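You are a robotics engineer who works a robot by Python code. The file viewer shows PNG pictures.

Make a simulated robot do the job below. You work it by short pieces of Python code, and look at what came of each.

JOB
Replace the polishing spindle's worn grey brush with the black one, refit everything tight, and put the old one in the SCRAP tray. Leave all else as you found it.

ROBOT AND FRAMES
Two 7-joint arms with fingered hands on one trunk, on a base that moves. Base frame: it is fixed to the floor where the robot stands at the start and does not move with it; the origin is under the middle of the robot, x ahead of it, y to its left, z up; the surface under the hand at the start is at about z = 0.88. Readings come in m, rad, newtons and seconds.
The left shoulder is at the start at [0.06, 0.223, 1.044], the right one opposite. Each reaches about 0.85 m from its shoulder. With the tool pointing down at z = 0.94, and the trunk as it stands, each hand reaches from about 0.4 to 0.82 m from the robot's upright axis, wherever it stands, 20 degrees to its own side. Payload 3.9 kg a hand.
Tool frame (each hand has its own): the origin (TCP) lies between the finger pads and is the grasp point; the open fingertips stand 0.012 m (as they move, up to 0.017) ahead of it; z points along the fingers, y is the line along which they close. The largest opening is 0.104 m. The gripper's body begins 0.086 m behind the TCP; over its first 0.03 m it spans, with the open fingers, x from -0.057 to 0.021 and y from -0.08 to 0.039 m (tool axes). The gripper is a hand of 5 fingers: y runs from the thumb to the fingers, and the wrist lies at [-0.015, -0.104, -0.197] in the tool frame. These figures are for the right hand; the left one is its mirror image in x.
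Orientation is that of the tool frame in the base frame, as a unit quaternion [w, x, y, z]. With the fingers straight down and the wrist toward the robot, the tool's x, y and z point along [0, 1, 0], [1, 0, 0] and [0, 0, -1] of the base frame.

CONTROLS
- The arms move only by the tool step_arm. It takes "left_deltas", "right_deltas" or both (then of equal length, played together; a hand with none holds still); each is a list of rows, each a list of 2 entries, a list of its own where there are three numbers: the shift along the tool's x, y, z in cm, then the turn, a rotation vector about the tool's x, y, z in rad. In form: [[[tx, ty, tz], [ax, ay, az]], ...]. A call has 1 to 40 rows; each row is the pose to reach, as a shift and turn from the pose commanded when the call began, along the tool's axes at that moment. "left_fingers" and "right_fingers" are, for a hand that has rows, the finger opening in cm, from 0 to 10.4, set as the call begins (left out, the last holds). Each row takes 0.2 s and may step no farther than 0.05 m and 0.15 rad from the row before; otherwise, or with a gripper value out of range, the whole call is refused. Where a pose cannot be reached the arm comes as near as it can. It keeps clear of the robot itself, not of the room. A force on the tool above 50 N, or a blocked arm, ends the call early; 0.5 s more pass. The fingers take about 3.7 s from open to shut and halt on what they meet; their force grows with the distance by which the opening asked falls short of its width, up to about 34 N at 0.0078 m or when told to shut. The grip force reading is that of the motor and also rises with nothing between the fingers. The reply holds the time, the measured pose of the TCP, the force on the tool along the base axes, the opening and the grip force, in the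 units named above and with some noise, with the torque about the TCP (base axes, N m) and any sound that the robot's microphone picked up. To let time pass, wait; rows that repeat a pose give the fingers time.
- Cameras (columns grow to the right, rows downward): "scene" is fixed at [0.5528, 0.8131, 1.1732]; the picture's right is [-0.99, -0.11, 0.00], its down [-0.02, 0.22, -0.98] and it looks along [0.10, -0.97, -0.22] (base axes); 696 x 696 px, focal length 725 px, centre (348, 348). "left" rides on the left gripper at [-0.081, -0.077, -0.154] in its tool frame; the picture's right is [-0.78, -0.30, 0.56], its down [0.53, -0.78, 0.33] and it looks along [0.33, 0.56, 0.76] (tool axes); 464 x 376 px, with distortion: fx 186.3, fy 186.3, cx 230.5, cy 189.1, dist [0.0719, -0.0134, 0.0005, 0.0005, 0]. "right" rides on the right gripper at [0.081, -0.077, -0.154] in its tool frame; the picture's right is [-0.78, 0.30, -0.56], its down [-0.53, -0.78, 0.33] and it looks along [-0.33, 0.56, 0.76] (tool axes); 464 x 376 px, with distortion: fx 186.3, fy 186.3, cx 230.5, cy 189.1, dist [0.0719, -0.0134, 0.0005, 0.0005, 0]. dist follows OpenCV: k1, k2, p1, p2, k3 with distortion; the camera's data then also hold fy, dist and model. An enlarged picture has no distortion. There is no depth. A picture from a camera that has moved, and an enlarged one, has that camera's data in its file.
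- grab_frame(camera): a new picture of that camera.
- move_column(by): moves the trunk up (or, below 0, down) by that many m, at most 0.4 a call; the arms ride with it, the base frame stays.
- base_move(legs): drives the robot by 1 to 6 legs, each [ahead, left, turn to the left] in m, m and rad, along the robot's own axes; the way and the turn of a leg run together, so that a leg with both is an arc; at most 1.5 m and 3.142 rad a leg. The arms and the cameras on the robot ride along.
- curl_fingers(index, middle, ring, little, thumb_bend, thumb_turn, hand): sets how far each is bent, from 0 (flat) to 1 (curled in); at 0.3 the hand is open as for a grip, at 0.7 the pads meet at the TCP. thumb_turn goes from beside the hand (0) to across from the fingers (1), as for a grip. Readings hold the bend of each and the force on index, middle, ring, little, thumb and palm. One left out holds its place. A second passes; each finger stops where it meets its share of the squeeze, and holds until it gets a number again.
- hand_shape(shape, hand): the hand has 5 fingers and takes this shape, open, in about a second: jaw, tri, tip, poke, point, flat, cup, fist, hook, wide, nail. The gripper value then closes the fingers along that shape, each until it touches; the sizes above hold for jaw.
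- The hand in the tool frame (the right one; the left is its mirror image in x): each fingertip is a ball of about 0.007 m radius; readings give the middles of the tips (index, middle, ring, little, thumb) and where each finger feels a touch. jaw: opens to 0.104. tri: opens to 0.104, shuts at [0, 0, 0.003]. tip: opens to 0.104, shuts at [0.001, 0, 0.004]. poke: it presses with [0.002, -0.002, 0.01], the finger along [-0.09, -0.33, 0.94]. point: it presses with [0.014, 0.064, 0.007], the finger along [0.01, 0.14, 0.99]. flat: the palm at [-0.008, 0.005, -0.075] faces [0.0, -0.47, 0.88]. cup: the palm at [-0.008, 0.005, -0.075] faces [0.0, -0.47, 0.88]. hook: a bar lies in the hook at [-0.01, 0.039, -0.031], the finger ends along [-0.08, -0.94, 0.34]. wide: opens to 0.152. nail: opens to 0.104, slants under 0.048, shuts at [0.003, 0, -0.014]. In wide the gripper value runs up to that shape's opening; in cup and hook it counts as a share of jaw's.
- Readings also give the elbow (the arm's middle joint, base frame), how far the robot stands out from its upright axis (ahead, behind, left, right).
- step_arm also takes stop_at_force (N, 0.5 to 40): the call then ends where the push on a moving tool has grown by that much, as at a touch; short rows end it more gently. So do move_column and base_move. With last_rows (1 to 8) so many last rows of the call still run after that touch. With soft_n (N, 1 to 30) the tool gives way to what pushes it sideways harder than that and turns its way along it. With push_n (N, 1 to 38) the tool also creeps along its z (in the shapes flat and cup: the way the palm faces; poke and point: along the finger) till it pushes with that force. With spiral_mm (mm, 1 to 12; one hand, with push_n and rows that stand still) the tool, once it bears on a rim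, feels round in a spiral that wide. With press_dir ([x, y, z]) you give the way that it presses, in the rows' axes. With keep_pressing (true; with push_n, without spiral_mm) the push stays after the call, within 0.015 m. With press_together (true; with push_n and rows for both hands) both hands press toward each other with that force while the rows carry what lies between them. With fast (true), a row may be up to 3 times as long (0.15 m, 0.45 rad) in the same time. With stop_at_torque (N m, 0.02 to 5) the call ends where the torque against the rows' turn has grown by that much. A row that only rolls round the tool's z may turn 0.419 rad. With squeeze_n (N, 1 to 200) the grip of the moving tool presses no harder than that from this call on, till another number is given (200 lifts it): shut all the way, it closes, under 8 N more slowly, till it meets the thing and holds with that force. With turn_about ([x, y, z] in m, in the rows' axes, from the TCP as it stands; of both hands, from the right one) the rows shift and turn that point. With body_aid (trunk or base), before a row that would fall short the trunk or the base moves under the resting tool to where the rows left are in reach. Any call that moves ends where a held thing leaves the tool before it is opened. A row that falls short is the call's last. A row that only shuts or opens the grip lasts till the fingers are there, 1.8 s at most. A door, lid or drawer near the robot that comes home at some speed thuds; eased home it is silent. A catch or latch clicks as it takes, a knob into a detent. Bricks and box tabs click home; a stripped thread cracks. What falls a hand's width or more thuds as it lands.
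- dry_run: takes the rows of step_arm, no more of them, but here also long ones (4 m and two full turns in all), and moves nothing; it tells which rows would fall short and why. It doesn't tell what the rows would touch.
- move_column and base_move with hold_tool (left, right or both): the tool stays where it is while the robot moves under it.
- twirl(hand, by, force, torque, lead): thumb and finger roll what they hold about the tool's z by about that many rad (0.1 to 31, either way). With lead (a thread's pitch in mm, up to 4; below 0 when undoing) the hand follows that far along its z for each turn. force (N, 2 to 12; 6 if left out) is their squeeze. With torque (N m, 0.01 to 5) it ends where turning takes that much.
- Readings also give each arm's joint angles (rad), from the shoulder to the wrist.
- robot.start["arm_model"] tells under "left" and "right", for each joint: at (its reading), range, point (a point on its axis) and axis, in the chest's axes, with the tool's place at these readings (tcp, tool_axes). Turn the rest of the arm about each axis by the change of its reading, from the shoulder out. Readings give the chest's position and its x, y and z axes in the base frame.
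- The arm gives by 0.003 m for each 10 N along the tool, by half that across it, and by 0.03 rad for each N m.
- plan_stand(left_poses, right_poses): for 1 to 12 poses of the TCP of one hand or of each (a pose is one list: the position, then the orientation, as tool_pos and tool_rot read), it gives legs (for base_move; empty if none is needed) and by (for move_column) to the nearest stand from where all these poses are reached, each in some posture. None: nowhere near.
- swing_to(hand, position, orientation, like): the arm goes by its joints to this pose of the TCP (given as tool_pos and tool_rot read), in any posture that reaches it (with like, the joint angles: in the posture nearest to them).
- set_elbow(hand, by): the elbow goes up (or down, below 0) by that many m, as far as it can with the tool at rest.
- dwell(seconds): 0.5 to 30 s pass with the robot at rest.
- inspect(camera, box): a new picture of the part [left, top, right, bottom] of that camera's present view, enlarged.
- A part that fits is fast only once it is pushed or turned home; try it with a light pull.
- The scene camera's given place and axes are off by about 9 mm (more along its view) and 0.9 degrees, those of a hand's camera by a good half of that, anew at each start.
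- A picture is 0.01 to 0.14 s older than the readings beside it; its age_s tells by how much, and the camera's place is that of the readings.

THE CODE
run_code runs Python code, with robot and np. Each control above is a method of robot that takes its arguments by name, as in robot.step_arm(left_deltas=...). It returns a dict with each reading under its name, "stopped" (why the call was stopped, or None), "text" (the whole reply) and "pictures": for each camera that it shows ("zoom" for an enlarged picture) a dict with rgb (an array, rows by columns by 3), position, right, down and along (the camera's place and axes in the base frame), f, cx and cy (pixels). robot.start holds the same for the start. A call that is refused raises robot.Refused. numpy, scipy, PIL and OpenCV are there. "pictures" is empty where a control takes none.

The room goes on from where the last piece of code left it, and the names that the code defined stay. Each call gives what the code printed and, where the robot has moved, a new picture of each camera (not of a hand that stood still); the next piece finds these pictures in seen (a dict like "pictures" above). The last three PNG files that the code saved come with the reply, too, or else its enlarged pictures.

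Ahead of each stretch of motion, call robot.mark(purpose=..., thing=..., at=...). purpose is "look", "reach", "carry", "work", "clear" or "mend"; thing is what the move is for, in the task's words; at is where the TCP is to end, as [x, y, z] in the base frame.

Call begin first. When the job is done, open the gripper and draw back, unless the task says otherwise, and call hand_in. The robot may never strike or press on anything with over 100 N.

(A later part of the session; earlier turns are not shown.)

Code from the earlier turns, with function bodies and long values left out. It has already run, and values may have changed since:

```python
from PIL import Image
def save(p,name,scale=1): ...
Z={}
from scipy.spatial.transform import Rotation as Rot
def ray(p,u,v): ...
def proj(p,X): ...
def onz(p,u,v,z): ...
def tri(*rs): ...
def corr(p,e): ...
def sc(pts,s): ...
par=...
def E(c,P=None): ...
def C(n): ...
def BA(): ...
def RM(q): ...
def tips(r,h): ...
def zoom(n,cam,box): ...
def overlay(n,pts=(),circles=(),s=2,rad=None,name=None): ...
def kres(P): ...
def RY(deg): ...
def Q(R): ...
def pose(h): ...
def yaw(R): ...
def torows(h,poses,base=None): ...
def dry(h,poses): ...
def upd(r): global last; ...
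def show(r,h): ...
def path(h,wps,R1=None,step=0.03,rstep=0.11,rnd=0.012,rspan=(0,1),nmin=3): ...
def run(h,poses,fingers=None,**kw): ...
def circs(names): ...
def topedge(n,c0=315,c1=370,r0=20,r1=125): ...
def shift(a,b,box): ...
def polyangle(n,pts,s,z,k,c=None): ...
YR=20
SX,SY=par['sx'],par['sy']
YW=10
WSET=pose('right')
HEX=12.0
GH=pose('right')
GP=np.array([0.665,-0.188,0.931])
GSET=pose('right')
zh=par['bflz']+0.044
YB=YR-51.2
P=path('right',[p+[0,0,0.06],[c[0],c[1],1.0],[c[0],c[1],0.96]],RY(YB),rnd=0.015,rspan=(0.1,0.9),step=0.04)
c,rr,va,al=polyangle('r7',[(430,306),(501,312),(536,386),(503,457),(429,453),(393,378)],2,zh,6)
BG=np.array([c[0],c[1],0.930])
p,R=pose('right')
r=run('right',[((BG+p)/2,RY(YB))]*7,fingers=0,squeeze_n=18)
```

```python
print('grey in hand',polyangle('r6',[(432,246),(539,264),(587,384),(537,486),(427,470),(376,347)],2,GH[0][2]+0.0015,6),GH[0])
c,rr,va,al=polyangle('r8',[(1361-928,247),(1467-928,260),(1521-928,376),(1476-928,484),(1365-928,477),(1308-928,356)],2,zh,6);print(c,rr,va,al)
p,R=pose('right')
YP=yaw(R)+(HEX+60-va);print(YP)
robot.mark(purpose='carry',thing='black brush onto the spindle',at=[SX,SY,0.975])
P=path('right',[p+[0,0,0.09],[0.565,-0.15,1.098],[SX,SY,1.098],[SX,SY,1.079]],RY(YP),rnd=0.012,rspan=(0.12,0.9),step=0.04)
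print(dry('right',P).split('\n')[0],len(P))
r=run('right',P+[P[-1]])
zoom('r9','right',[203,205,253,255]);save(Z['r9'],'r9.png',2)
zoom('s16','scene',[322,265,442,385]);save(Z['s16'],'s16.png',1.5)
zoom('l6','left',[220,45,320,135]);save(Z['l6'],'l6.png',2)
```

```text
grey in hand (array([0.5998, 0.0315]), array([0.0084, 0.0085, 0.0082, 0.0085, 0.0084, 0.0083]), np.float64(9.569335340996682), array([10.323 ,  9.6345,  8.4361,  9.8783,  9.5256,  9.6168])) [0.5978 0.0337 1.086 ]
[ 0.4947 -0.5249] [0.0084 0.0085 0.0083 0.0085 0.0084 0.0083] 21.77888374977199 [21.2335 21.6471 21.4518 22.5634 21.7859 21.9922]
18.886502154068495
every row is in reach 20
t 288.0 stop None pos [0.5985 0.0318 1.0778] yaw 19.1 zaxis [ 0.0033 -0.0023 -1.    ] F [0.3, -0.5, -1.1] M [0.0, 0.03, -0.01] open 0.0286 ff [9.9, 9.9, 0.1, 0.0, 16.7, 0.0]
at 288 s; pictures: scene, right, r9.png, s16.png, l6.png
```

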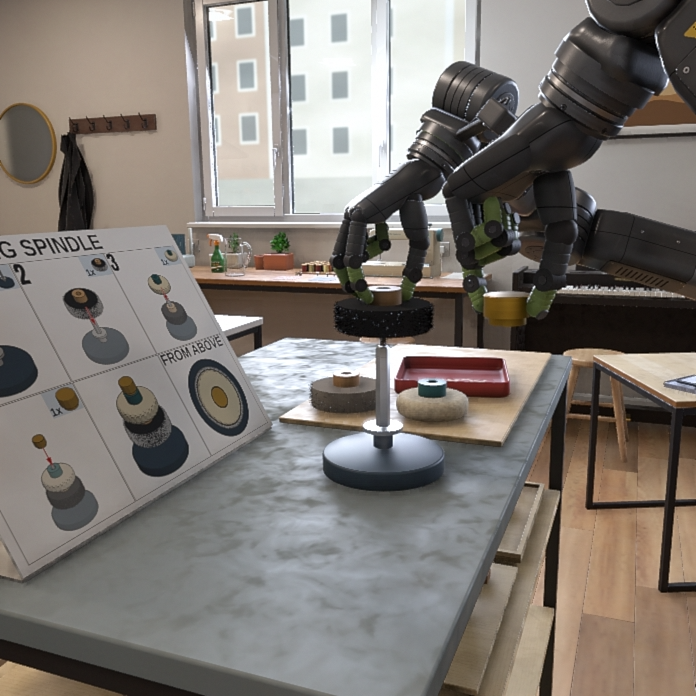

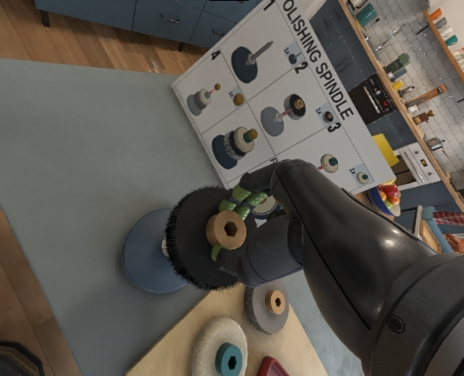

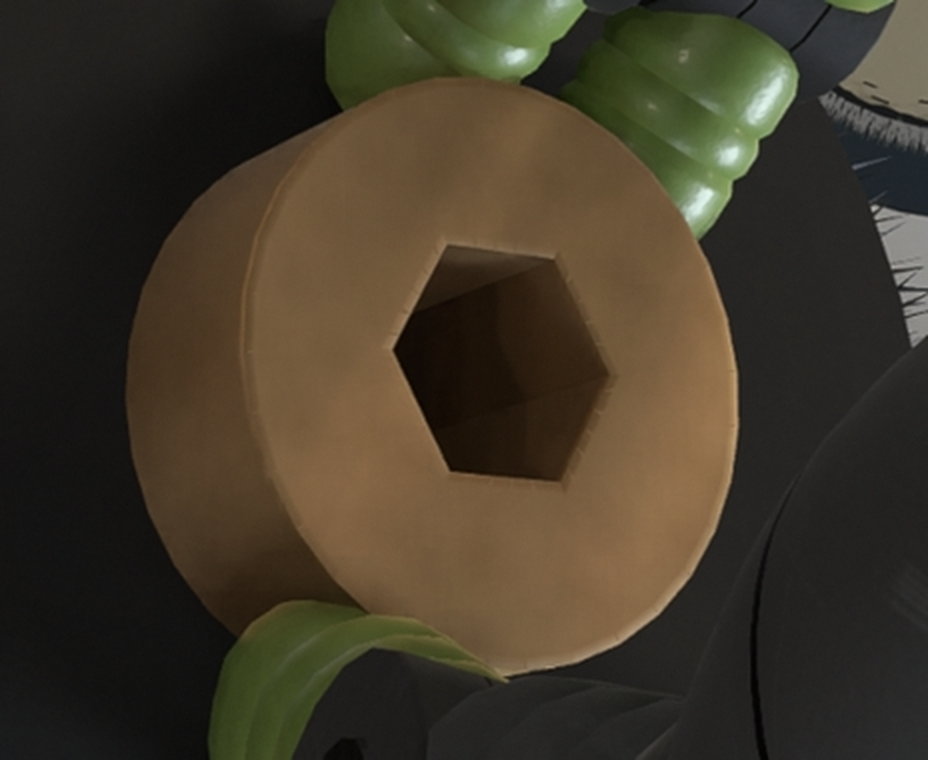

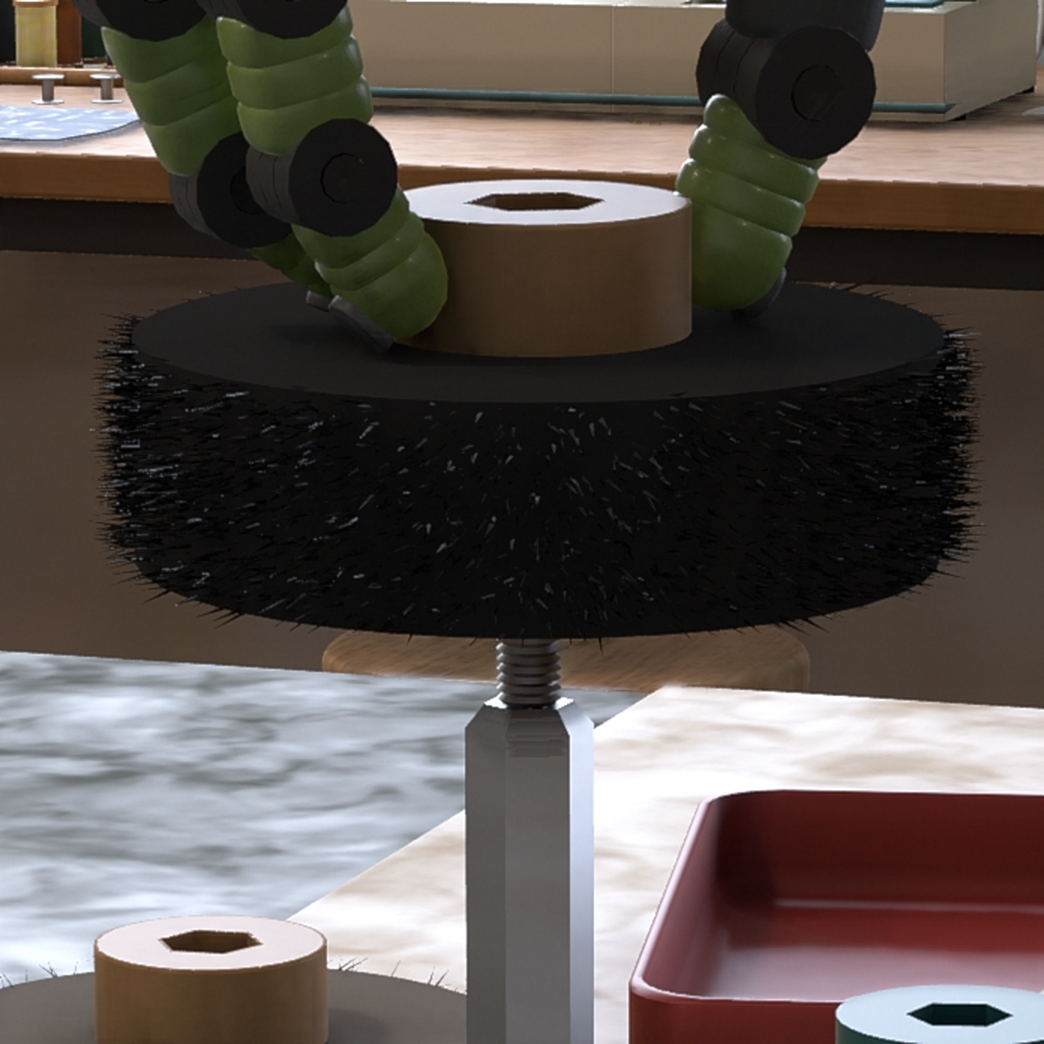

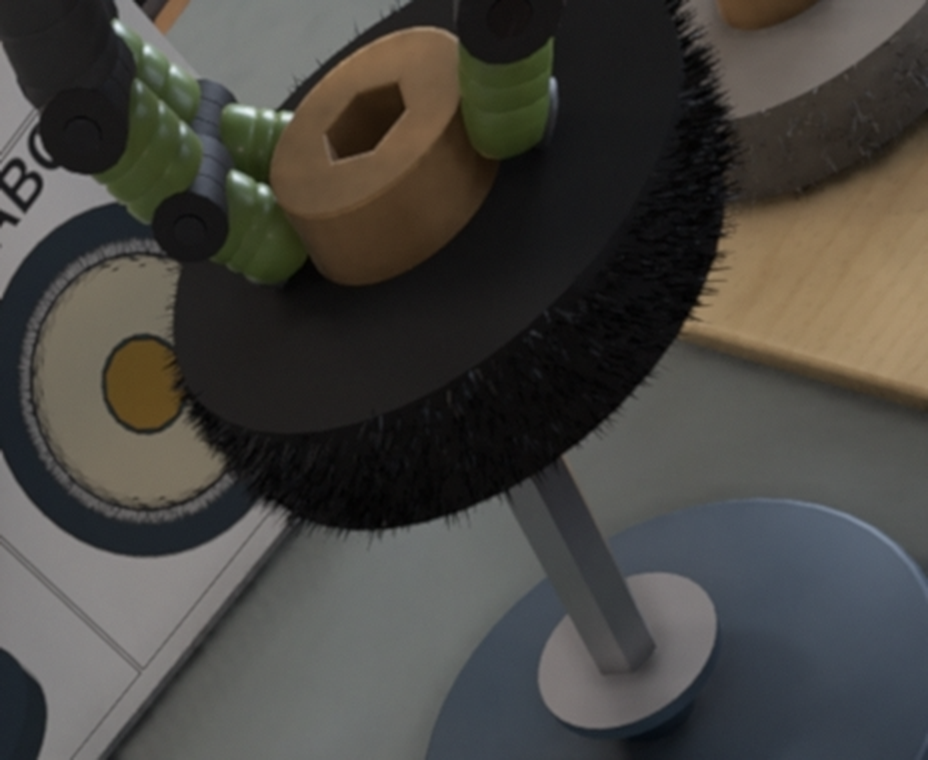

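```python
hubL=np.mean([(355,94),(398,81),(406,109),(372,151),(329,161),(324,134)],0)
A=tri(ray(C('s16'),*sc((535,201),1.5)),ray(C('l6'),*sc(hubL,2)));print('hub top',A)
B=tri(ray(C('s15'),*sc((486,552),1.2)),ray(C('l6'),*sc((627,651),2)));print('flange',B)
print(polyangle('r9',[(447,245),(554,259),(609,375),(561,481),(451,470),(393,348)],2,A[0][2],6))
def planeint(r1,r2):
    (o1,d1),(o2,d2)=r1,r2
    t=np.linalg.solve(np.array([d1[:2],-d2[:2]]).T,(o2-o1)[:2]);return o1+t[0]*d1
print(planeint(ray(C('s16'),*sc((535,201),1.5)),ray(C('l6'),*sc(hubL,2))))
print(planeint(ray(C('s16'),*sc((529.5,750),1.5)),ray(C('l6'),*sc((535,475),2))),planeint(ray(C('s16'),*sc((529.5,750),1.5)),ray(C('l6'),*sc((627,651),2))))
```

```text
hub top (array([0.5993, 0.0328, 1.0831]), [0.0009473281390068943, 0.000947328139007009])
flange (array([0.5999, 0.0345, 0.9308]), [0.0006829775237582996, 0.0006829775237581846])
(array([0.5986, 0.0305]), array([0.0083, 0.0083, 0.0083, 0.0083, 0.0082, 0.0084]), np.float64(11.162407768979953), array([12.0989, 11.0296, 10.7297, 11.797 , 10.8251, 10.4954]))
[0.5987 0.0338 1.0824]
[0.5994 0.0356 1.0145] [0.5994 0.0354 1.0144]
at 288 s; pictures: none, as the robot has not moved
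```

```python
p,R=pose('right');q=p+[0.0008,0.0016,0];R1=Rot.from_euler('z',0.6,degrees=True).as_matrix()@R
robot.mark(purpose='carry',thing='black brush onto the spindle',at=[SX,SY,0.975])
r=run('right',[(np.array([q[0],q[1],z]),R1) for z in np.linspace(p[2],1.046,12)[1:]],stop_at_force=6)
zoom('s17','scene',[322,285,442,405]);save(Z['s17'],'s17.png',1.2)
```

```text
t 290.7 stop None pos [0.5995 0.0341 1.0477] yaw 19.4 zaxis [-0.0012 -0.0016 -1.    ] F [0.7, -0.3, 0.2] M [0.02, -0.04, 0.02] open 0.0289 ff [10.7, 9.3, 0.0, 0.0, 17.1, 0.0]
at 291 s; pictures: scene, right, s17.png
```

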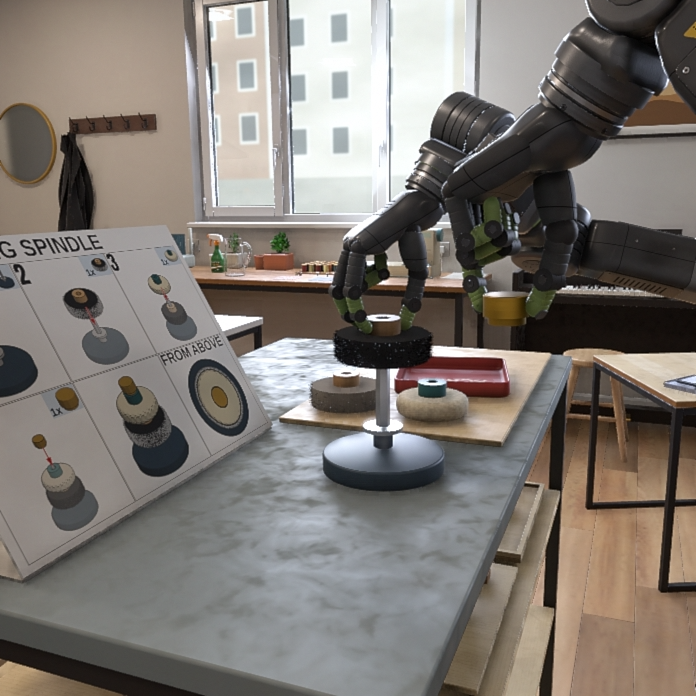

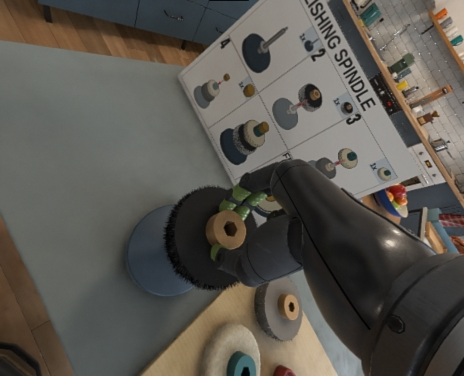

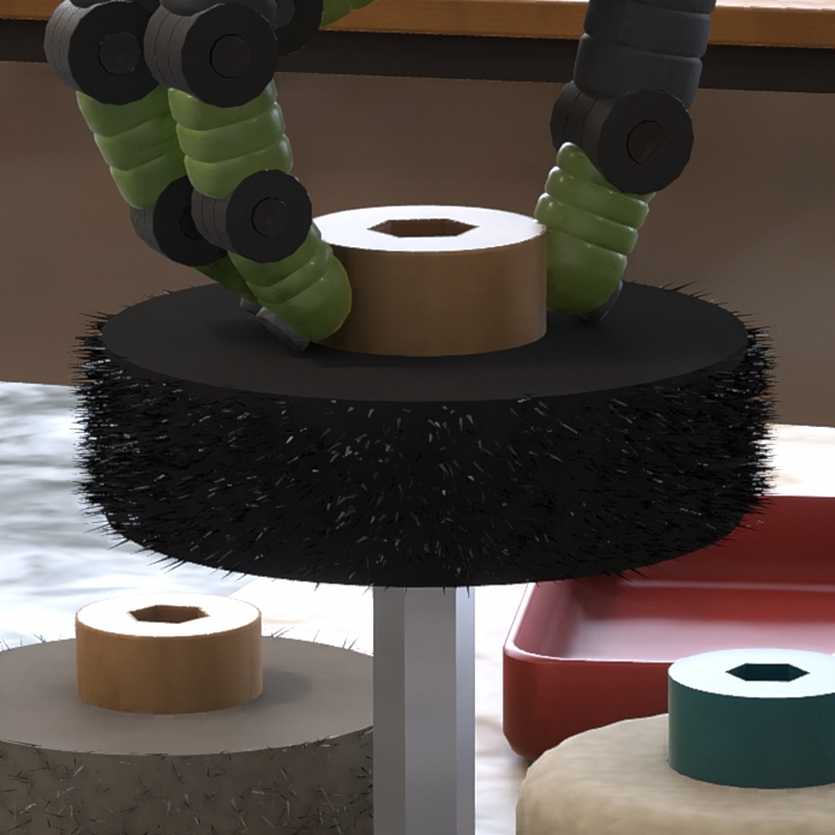

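```python
p,R=pose('right')
zs=list(np.linspace(p[2],0.98,14)[1:])+[0.977,0.975,0.973,0.971,0.969,0.967]
r=run('right',[(np.array([p[0],p[1]-0.0003,z]),R) for z in zs],stop_at_force=7)
zoom('s18','scene',[322,320,452,450])
Image.fromarray(np.hstack([Z['s13']['rgb'],Z['s18']['rgb']])).save('cmp.png')
```

```text
t 295.4 stop stopped in row 19 (right hand): the force on the tool changed by as much as was asked; the commanded pose now lies on the row's line, as far along as the tool got pos [0.5997 0.0339 0.9715] yaw 19.5 zaxis [ 0.0039  0.0021 -1.    ] F [-0.4, -1.1, 1.6] M [0.01, 0.0, -0.02] open 0.0286 ff [11.6, 9.3, 0.1, 0.0, 17.7, 0.0]
at 295 s; pictures: scene, right, cmp.png
```

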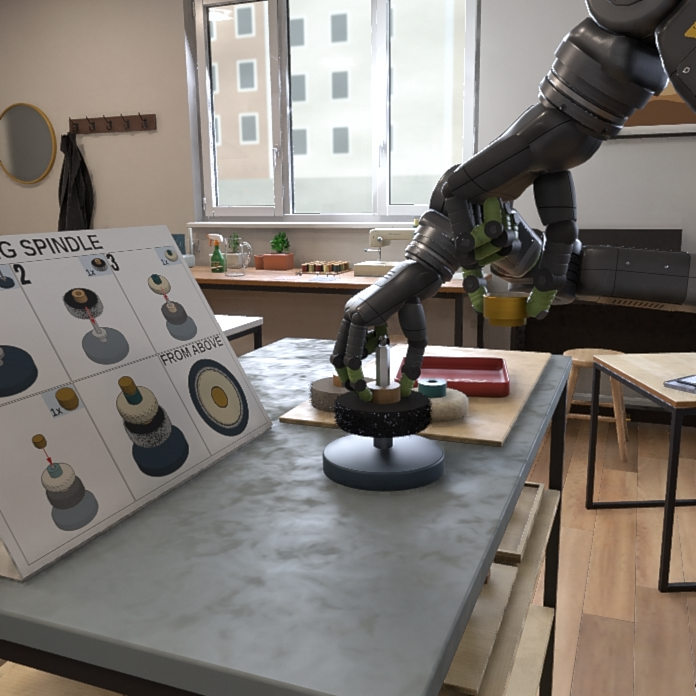

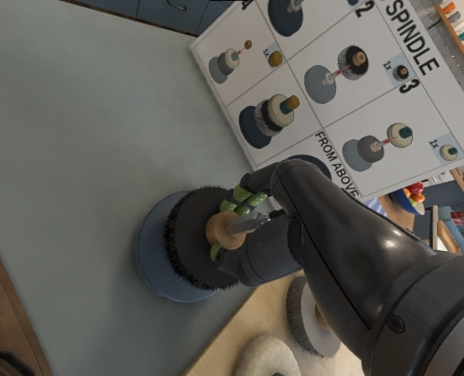

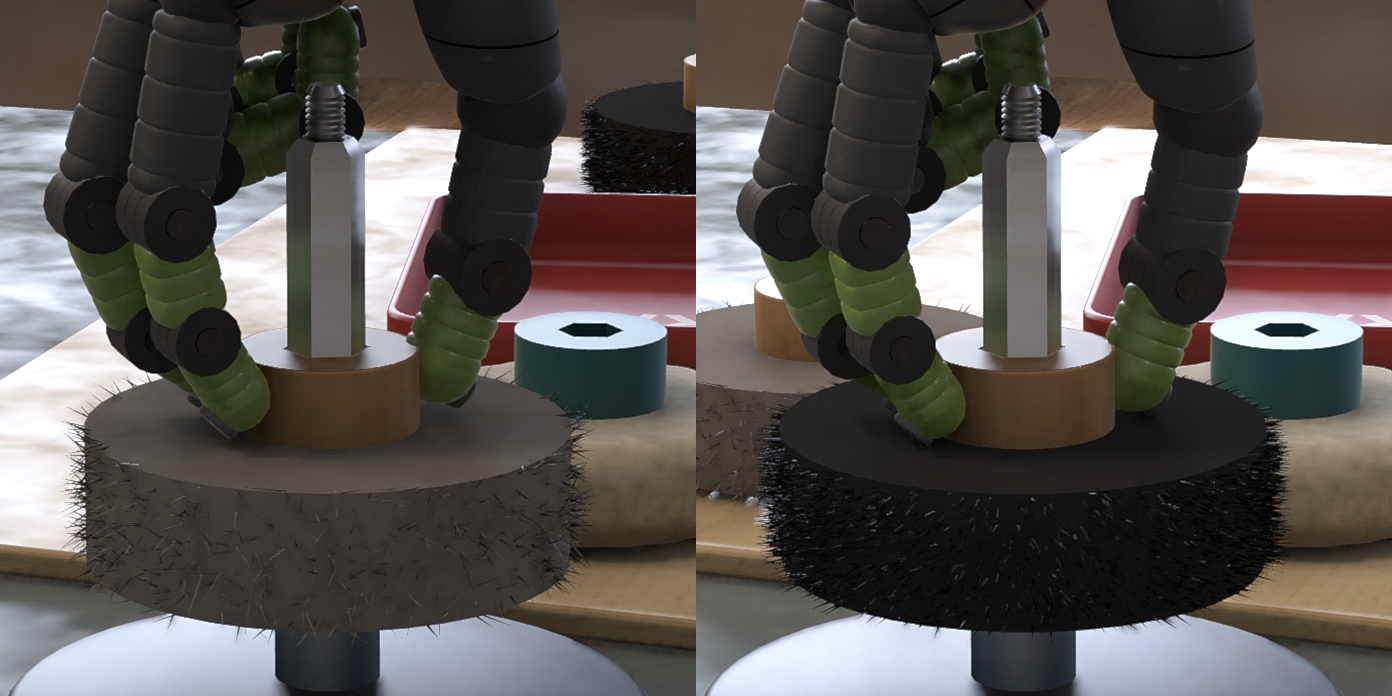

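```python
p,R=pose('right')
robot.mark(purpose='clear',thing='black brush',at=[SX,SY,1.055])
r=run('right',[(p+[0,0,0.001],R),(p+[0,0,0.0015],R)]+[(p+[0,0,0.002],R)]*4,fingers=5.6)
assert r['right_opening']>0.046
wp=WSET[0]
robot.mark(purpose='reach',thing='white wheel by its teal hub',at=list(wp))
P=path('right',[[p[0],p[1],1.062],[0.575,-0.05,1.06],[wp[0],wp[1],1.0],[wp[0],wp[1],0.957]],RY(YW),rnd=0.01,rspan=(0.3,0.85))
print(dry('right',P).split('\n')[0])
r=run('right',P)
zoom('r10','right',[185,205,250,265]);save(Z['r10'],'r10.png',2)
```

```text
t 297.7 stop None pos [0.6001 0.0339 0.9725] yaw 19.5 zaxis [ 0.0039  0.0021 -1.    ] F [-0.1, -0.6, 0.7] M [-0.01, -0.02, 0.04] open 0.056 ff [0.0, 0.1, 0.0, 0.0, 0.0, 0.0]
every row is in reach
t 301.5 stop None pos [ 0.5445 -0.147   0.959 ] yaw 10.1 zaxis [-0.0036 -0.0074 -1.    ] F [0.4, 0.9, -0.4] M [0.0, -0.01, -0.04] open 0.0561 ff [0.0, 0.1, 0.0, 0.0, 0.0, 0.1]
at 302 s; pictures: scene, right, r10.png
```

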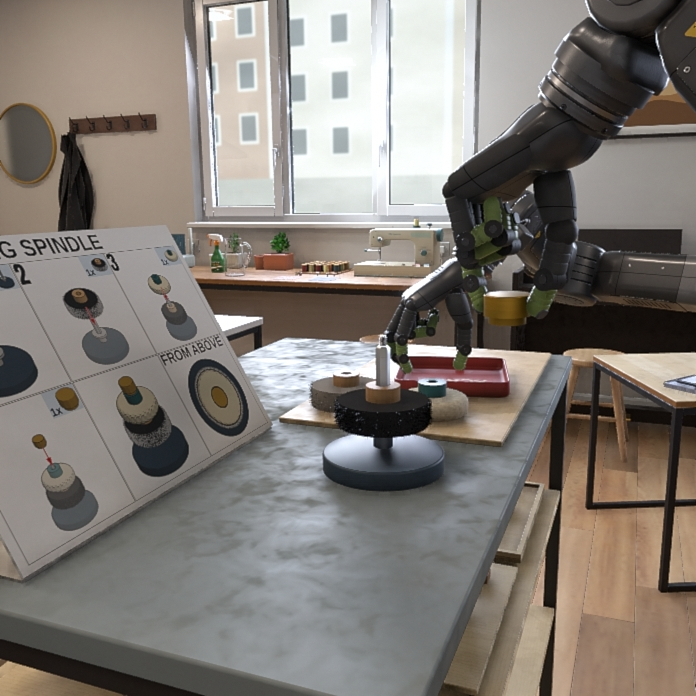

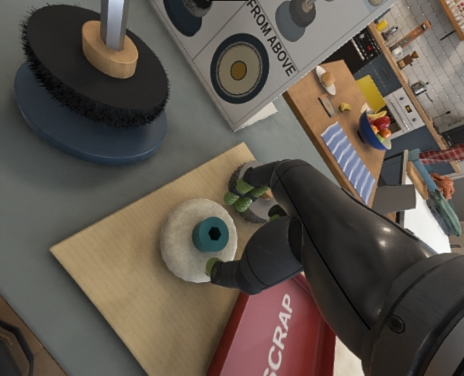

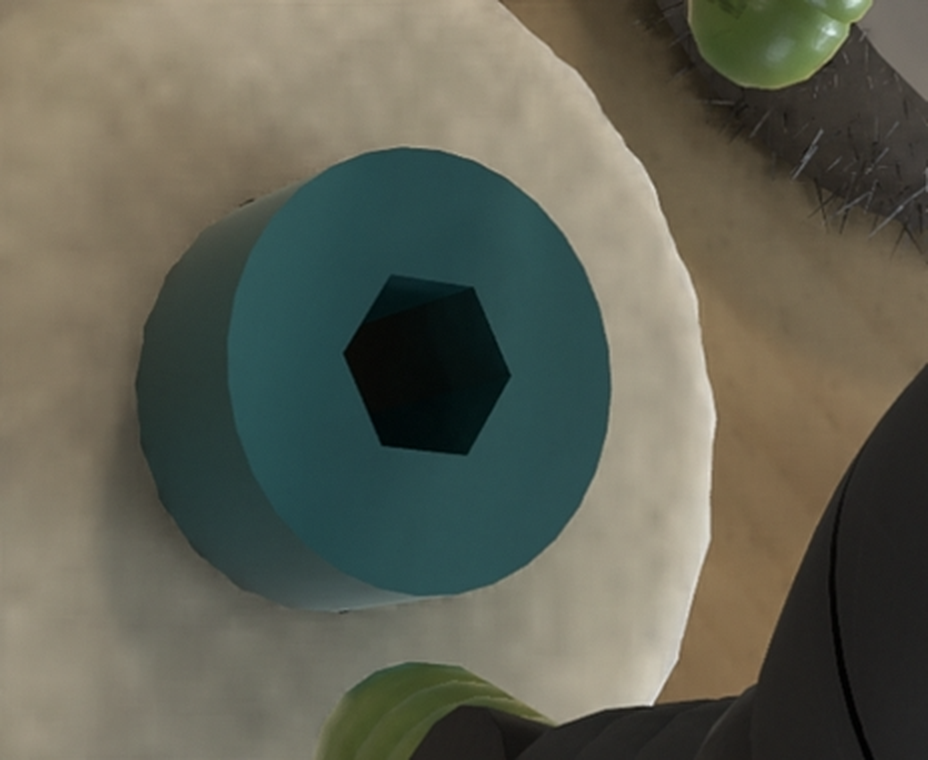

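```python
c,rr,va,al=polyangle('r10',[(390,273),(473,286),(511,375),(467,455),(381,445),(343,354)],2,par['bflz']+0.0456,6);print(c,rr,va,al)
WGp=np.array([(c[0]+wp[0])/2,(c[1]+wp[1])/2,0.929])
r=run('right',path('right',[WGp],RY(YW),step=0.014),fingers=4.8)
p,R=pose('right')
r=run('right',[((WGp+p)/2,RY(YW))]*8,fingers=0,squeeze_n=18)
print(r['right_fingertips'],r.get('right_touch'),r.get('right_mean force'))
ff=r['right_finger forces'];assert min(ff[0],ff[1],ff[4])>3
p,R=pose('right');YP=yaw(R)+(HEX-va)+0.5;print(YP)
robot.mark(purpose='carry',thing='white wheel back onto the spindle',at=[SX,SY,1.017])
P=path('right',[p+[0,0,0.10],[0.57,-0.07,1.097],[SX,SY+0.001,1.097],[SX,SY+0.001,1.078]],RY(YP),rnd=0.012,rspan=(0.12,0.9))
print(dry('right',P).split('\n')[0],len(P))
r=run('right',P+[P[-1]])
zoom('r11','right',[203,205,253,255]);save(Z['r11'],'r11.png',2)
zoom('s19','scene',[322,265,442,385]);save(Z['s19'],'s19.png',1.5)
zoom('l7','left',[220,45,320,135]);save(Z['l7'],'l7.png',2)
```

```text
[ 0.5442 -0.1485] [0.0084 0.0083 0.0083 0.0084 0.0083 0.0083] 0.6064121540082624 [0.6132 0.9088 0.1929 0.3381 0.2641 1.3218]
t 302.6 stop None pos [ 0.5449 -0.149   0.93  ] yaw 10.1 zaxis [ 0.001   0.0044 -1.    ] F [0.2, -0.6, -0.9] M [0.02, 0.0, -0.01] open 0.0476 ff [0.0, 0.0, 0.0, 0.1, 0.1, 0.0]
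t 304.5 stop None pos [ 0.5456 -0.1483  0.928 ] yaw 9.7 zaxis [ 0.0026  0.0031 -1.    ] F [-0.1, -0.1, 0.3] M [0.0, 0.03, 0.01] open 0.0316 ff [5.5, 5.5, 0.0, 0.0, 10.5, 0.0]
[[0.0085, 0.0221, 0.0037], [-0.008, 0.0209, 0.0035], [-0.0248, -0.0071, -0.0631], [-0.0362, -0.0073, -0.0685], [0.0004, -0.024, 0.0035]] [[0.0074, 0.017, 0.0043], [-0.0054, 0.0167, 0.0034], None, None, [0.0011, -0.0194, 0.0032]] [-0.11, -0.4, 0.05]
21.548515005946953
every row is in reach 14
t 308.5 stop None pos [0.5992 0.0342 1.0766] yaw 21.4 zaxis [-0.0028 -0.0005 -1.    ] F [0.2, 0.2, -0.7] M [0.01, 0.0, -0.01] open 0.0303 ff [7.3, 7.1, 0.1, 0.0, 14.5, 0.1]
at 309 s; pictures: scene, right, r11.png, s19.png, l7.png
```

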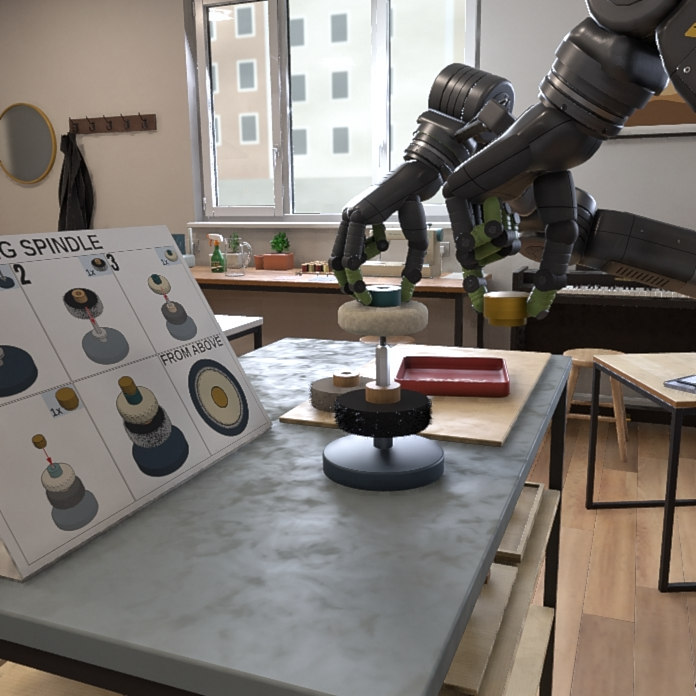

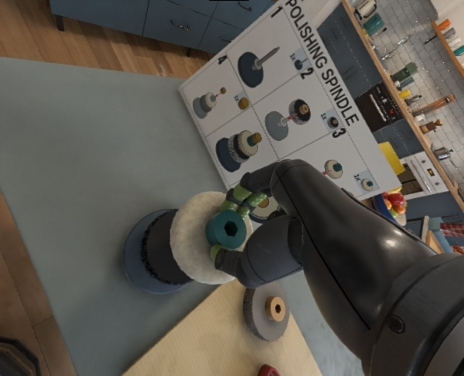

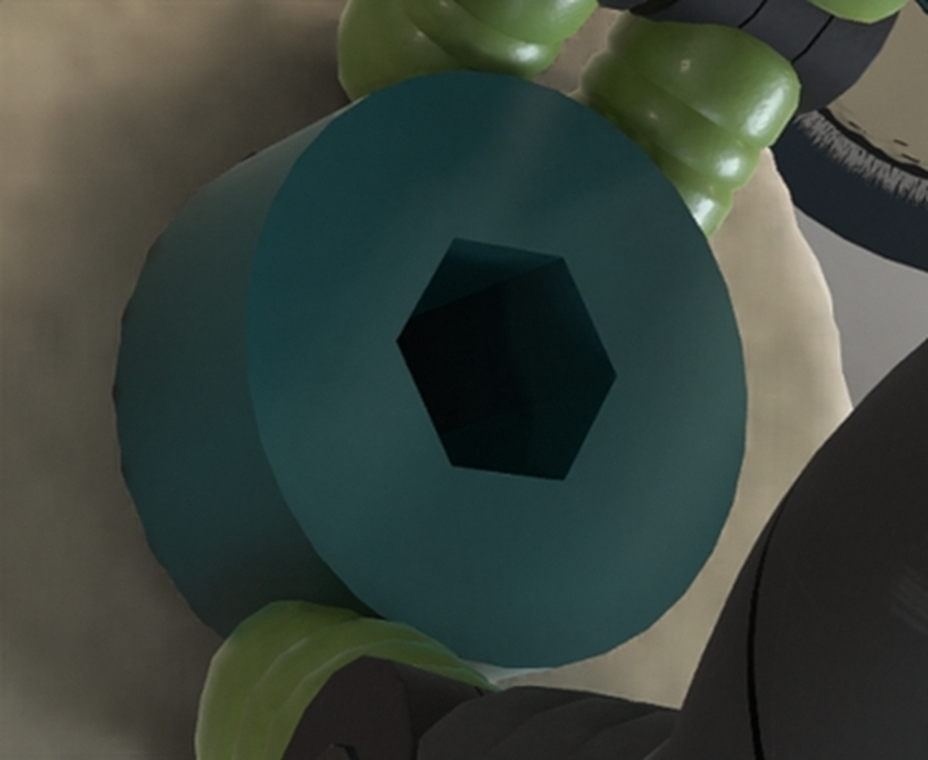

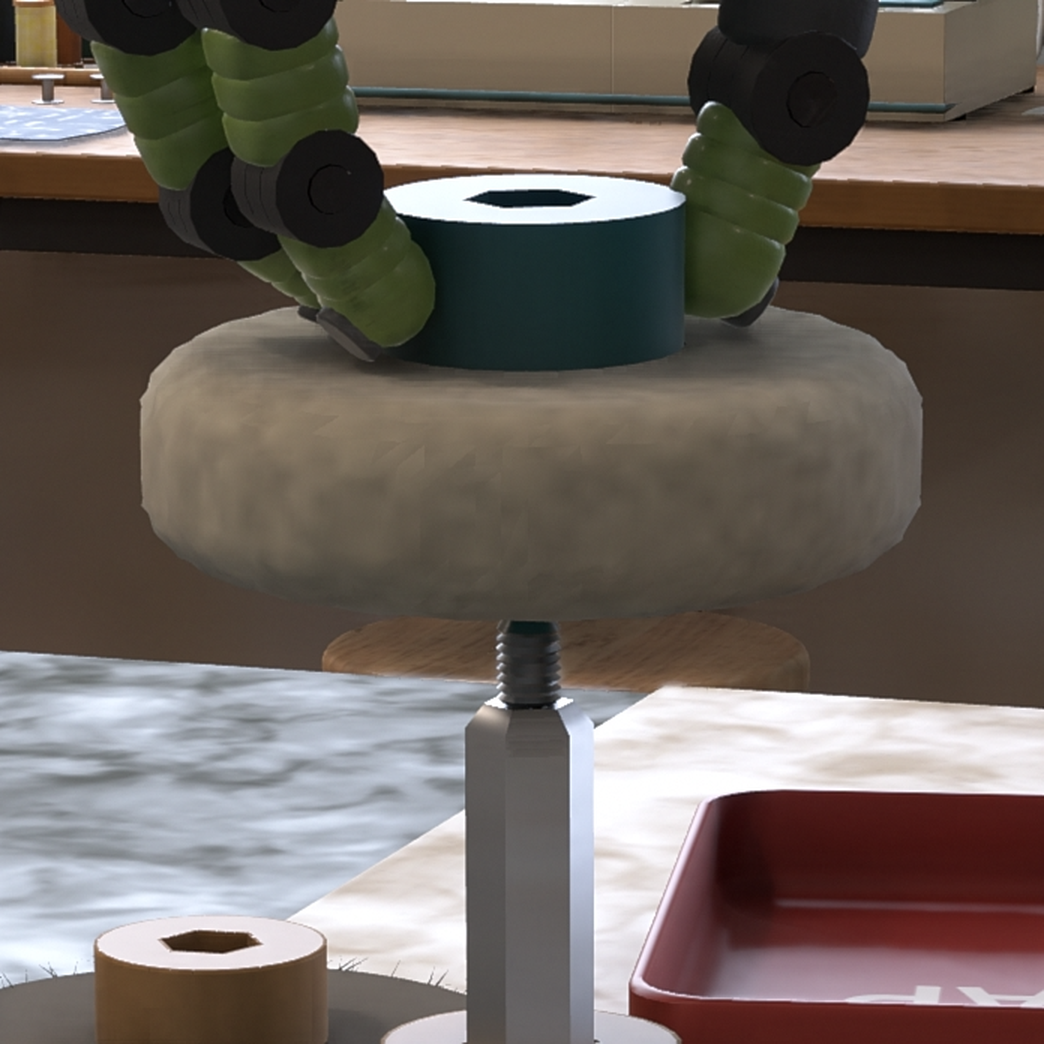

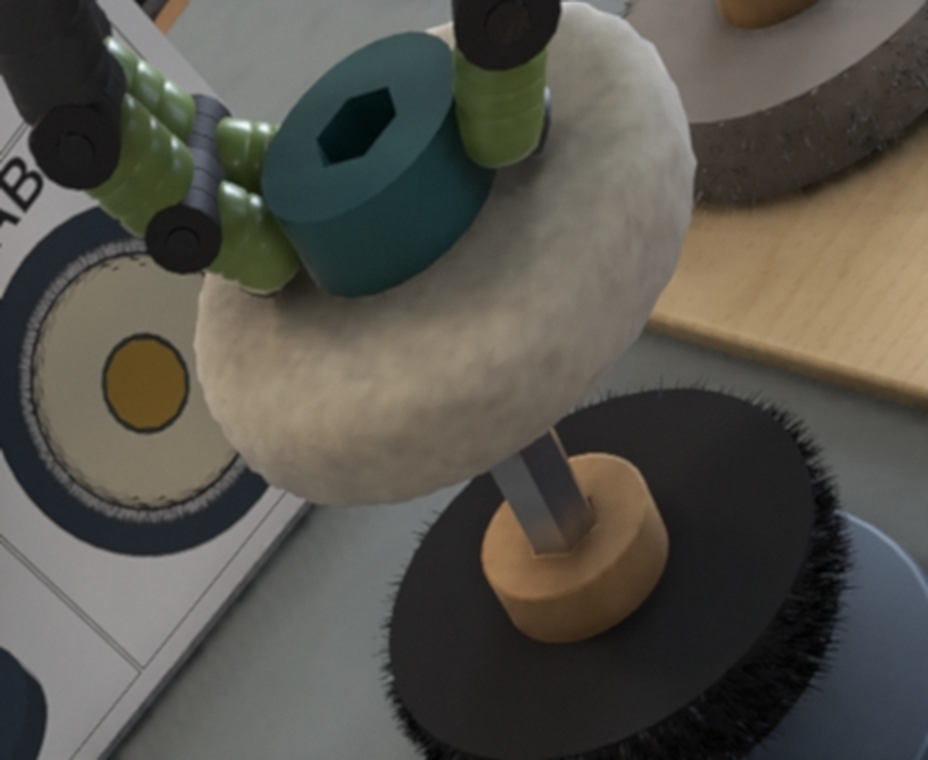

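```python
hubL=np.mean([(349,97),(389,86),(396,115),(365,155),(324,166),(317,139)],0)
hp=planeint(ray(C('s19'),*sc((529.5,198),1.5)),ray(C('l7'),*sc(hubL,2)));print(hp)
c,rr,va,al=polyangle('r11',[(454,237),(563,256),(617,376),(564,480),(452,465),(396,341)],2,1.0832,6);print(c,rr,va)
d=np.array([0.5994,0.0355])-hp[:2];print(d)
assert np.linalg.norm(d)<0.003 and abs(HEX-va)<4
p,R=pose('right');R1=Rot.from_euler('z',HEX-va,degrees=True).as_matrix()@R
zs=list(np.linspace(p[2],1.022,15)[1:])+[1.019,1.017,1.015,1.013,1.011,1.009]
r=run('right',[(np.array([p[0]+d[0],p[1]+d[1],z]),R1) for z in zs],stop_at_force=7)
zoom('s20','scene',[322,305,446,445])
Image.fromarray(np.hstack([Z['s9']['rgb'],Z['s20']['rgb']])).save('cmp.png')
zoom('l8','left',[195,180,275,260])
Image.fromarray(np.hstack([Z['l5']['rgb'],Z['l8']['rgb']])).resize((1856,760),Image.LANCZOS).save('cmp2.png')
```

```text
[0.5993 0.0354 1.083 ]
[0.5989 0.0342] [0.0083 0.0083 0.0084 0.0083 0.0083 0.0085] 11.63036926792548
[0.0001 0.0001]
t 313.2 stop stopped in row 20 (right hand): the force on the tool changed by as much as was asked; the commanded pose now lies on the row's line, as far along as the tool got pos [0.5997 0.0342 1.0151] yaw 21.9 zaxis [ 0.0028  0.0005 -1.    ] F [1.3, 0.1, 2.1] M [0.05, -0.04, 0.01] open 0.031 ff [8.6, 7.8, 0.0, 0.0, 15.2, 0.0]
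at 313 s; pictures: scene, right, cmp.png, cmp2.png
```

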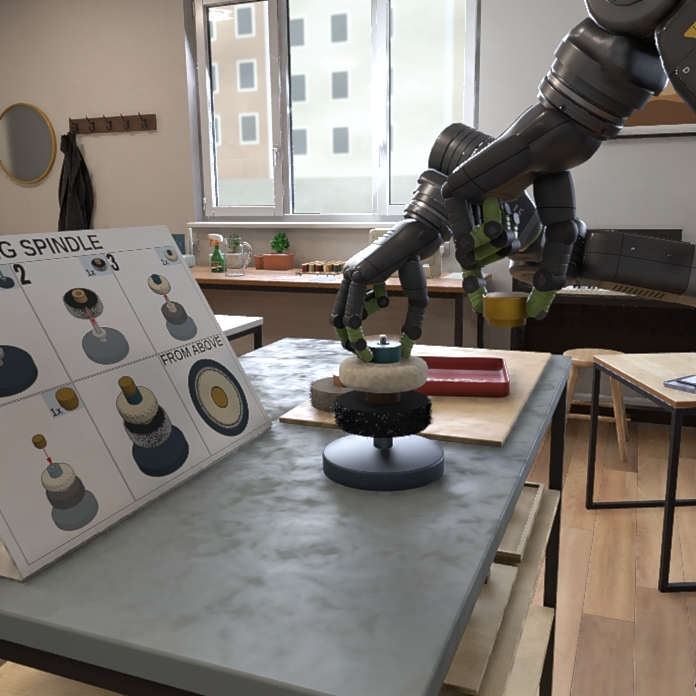

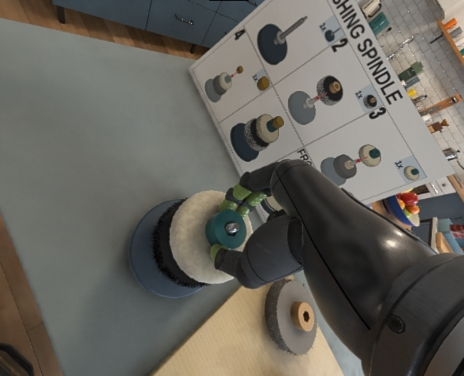

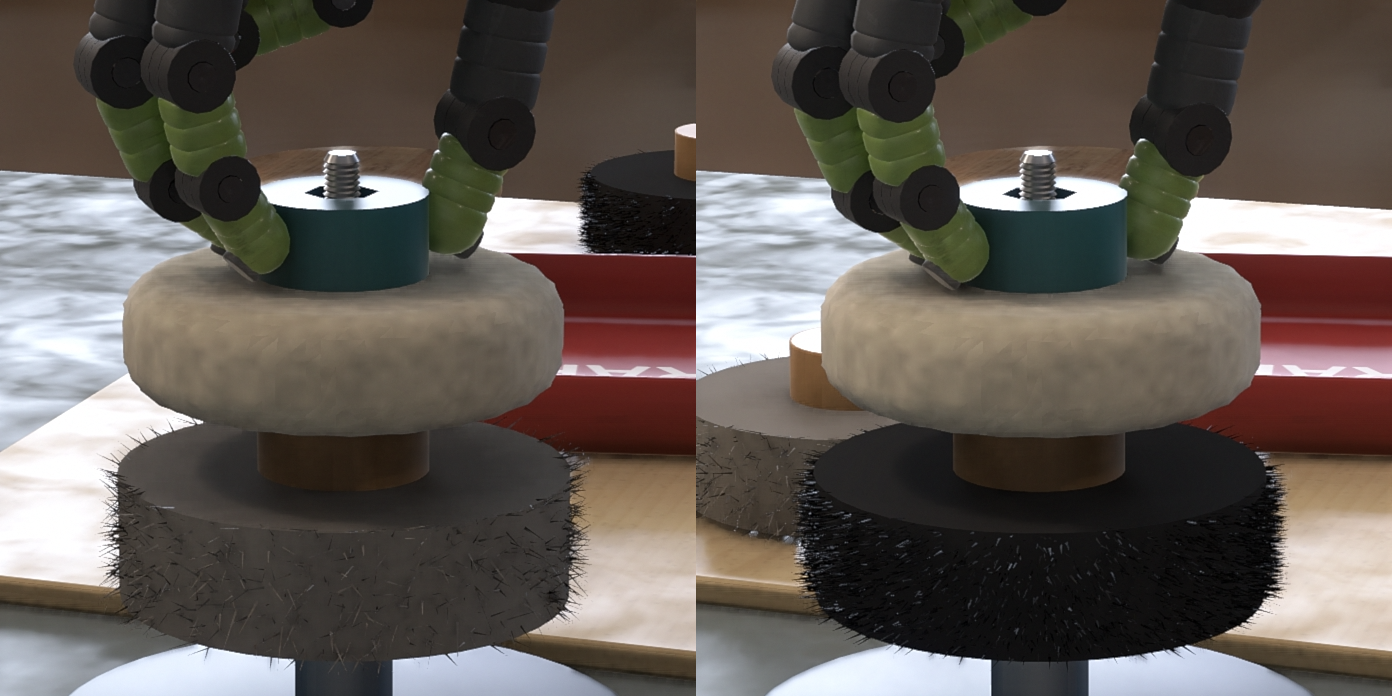

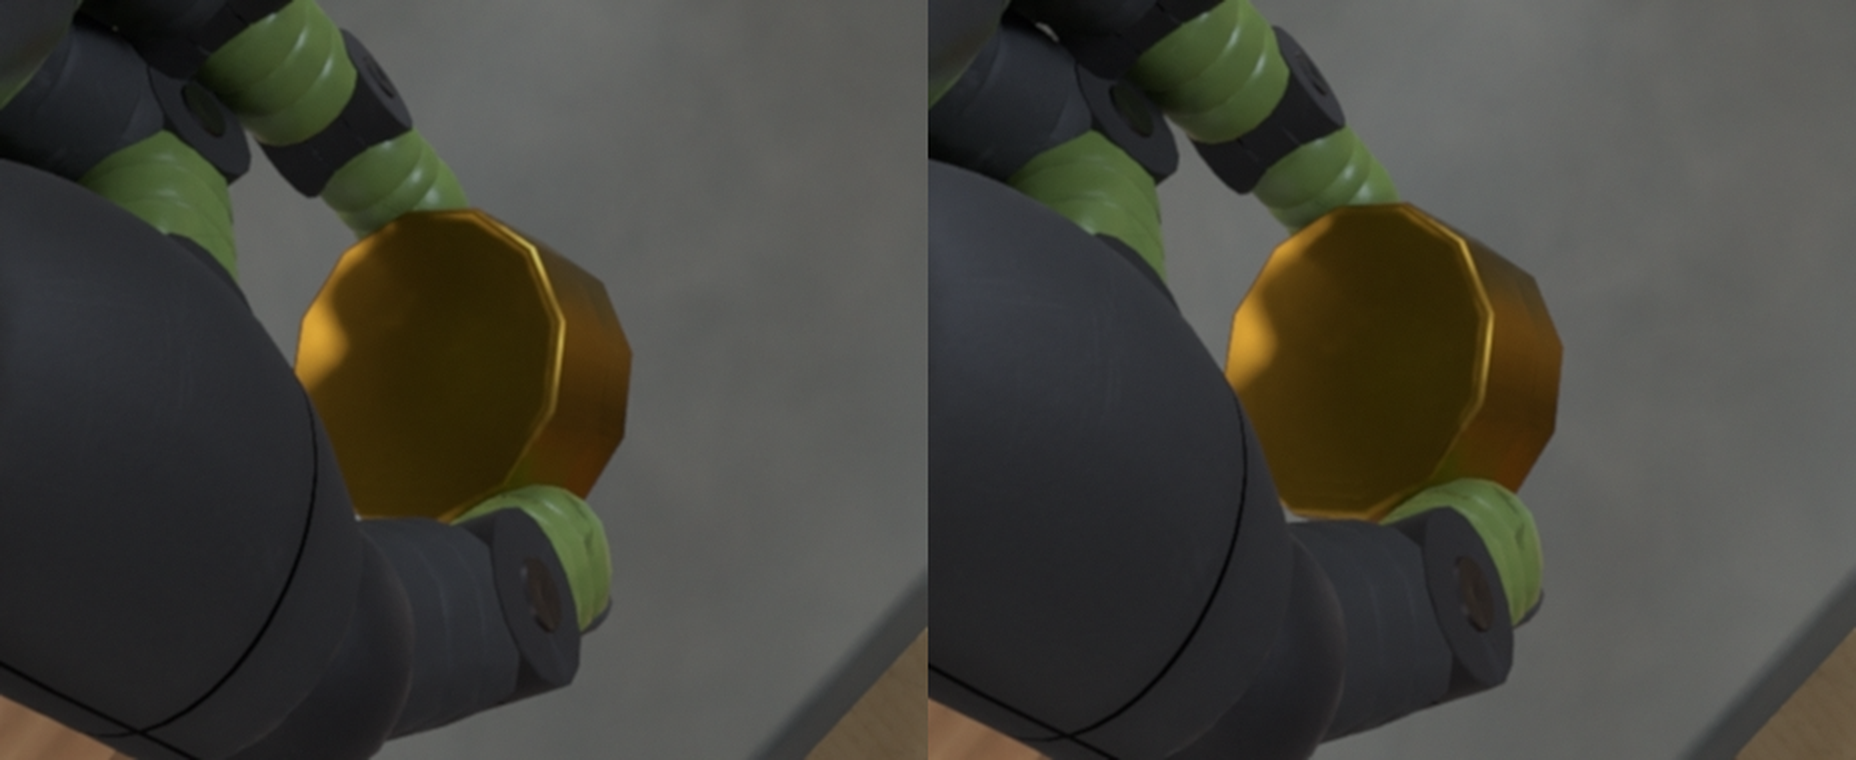

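```python
p,R=pose('right');RW=np.array([0.63,-0.29,1.01])
robot.mark(purpose='clear',thing='white wheel',at=list(RW))
r=run('right',[(p+[0,0,0.001],R),(p+[0,0,0.0015],R)]+[(p+[0,0,0.002],R)]*3,fingers=5.6)
assert r['right_opening']>0.046
P=path('right',[[p[0],p[1],1.064],[0.61,-0.08,1.064],RW],RY(-5),rnd=0.01,rspan=(0.15,1),step=0.04)
print(dry('right',P).split('\n')[0])
r=run('right',P)
robot.mark(purpose='carry',thing='brass cap nut onto the stud',at=[SX,SY,1.044])
P=path('left',[[SX-0.005,SY+0.01,1.085],[SX-0.0003,SY,1.075],[SX-0.0003,SY,1.056]],RY(50),rnd=0.006,rspan=(0,0.88),rstep=0.13)
print(dry('left',P).split('\n')[0],len(P))
r=run('left',P+[P[-1]])
zoom('s21','scene',[342,290,422,370]);save(Z['s21'],'s21.png',1.5)
zoom('l9','left',[200,180,280,260]);overlay('l9',[],circs(['tealtop','tealbot']))
```

```text
t 315.3 stop None pos [0.5986 0.0339 1.0162] yaw 21.9 zaxis [ 0.0017 -0.0011 -1.    ] F [0.9, 0.8, 0.2] M [0.01, 0.0, 0.01] open 0.0552 ff [0.0, 0.1, 0.1, 0.1, 0.0, 0.0]
every row is in reach
t 319.0 stop None pos [ 0.6294 -0.2889  1.0133] yaw -4.6 zaxis [-0.0045 -0.0069 -1.    ] F [0.7, 0.4, 0.1] M [-0.01, 0.0, 0.01] open 0.0552 ff [0.0, 0.0, 0.1, 0.1, 0.0, 0.0]
every row is in reach 16
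t 323.4 stop None pos [0.5997 0.0338 1.0568] yaw 50.0 zaxis [ 0.0039  0.005  -1.    ] F [-0.5, -0.4, -1.3] M [0.01, 0.01, 0.02] open 0.0304 ff [8.9, 0.0, 0.0, 0.1, 8.9, 0.0]
at 323 s; pictures: scene, right, left, s21.png, l9.png
```

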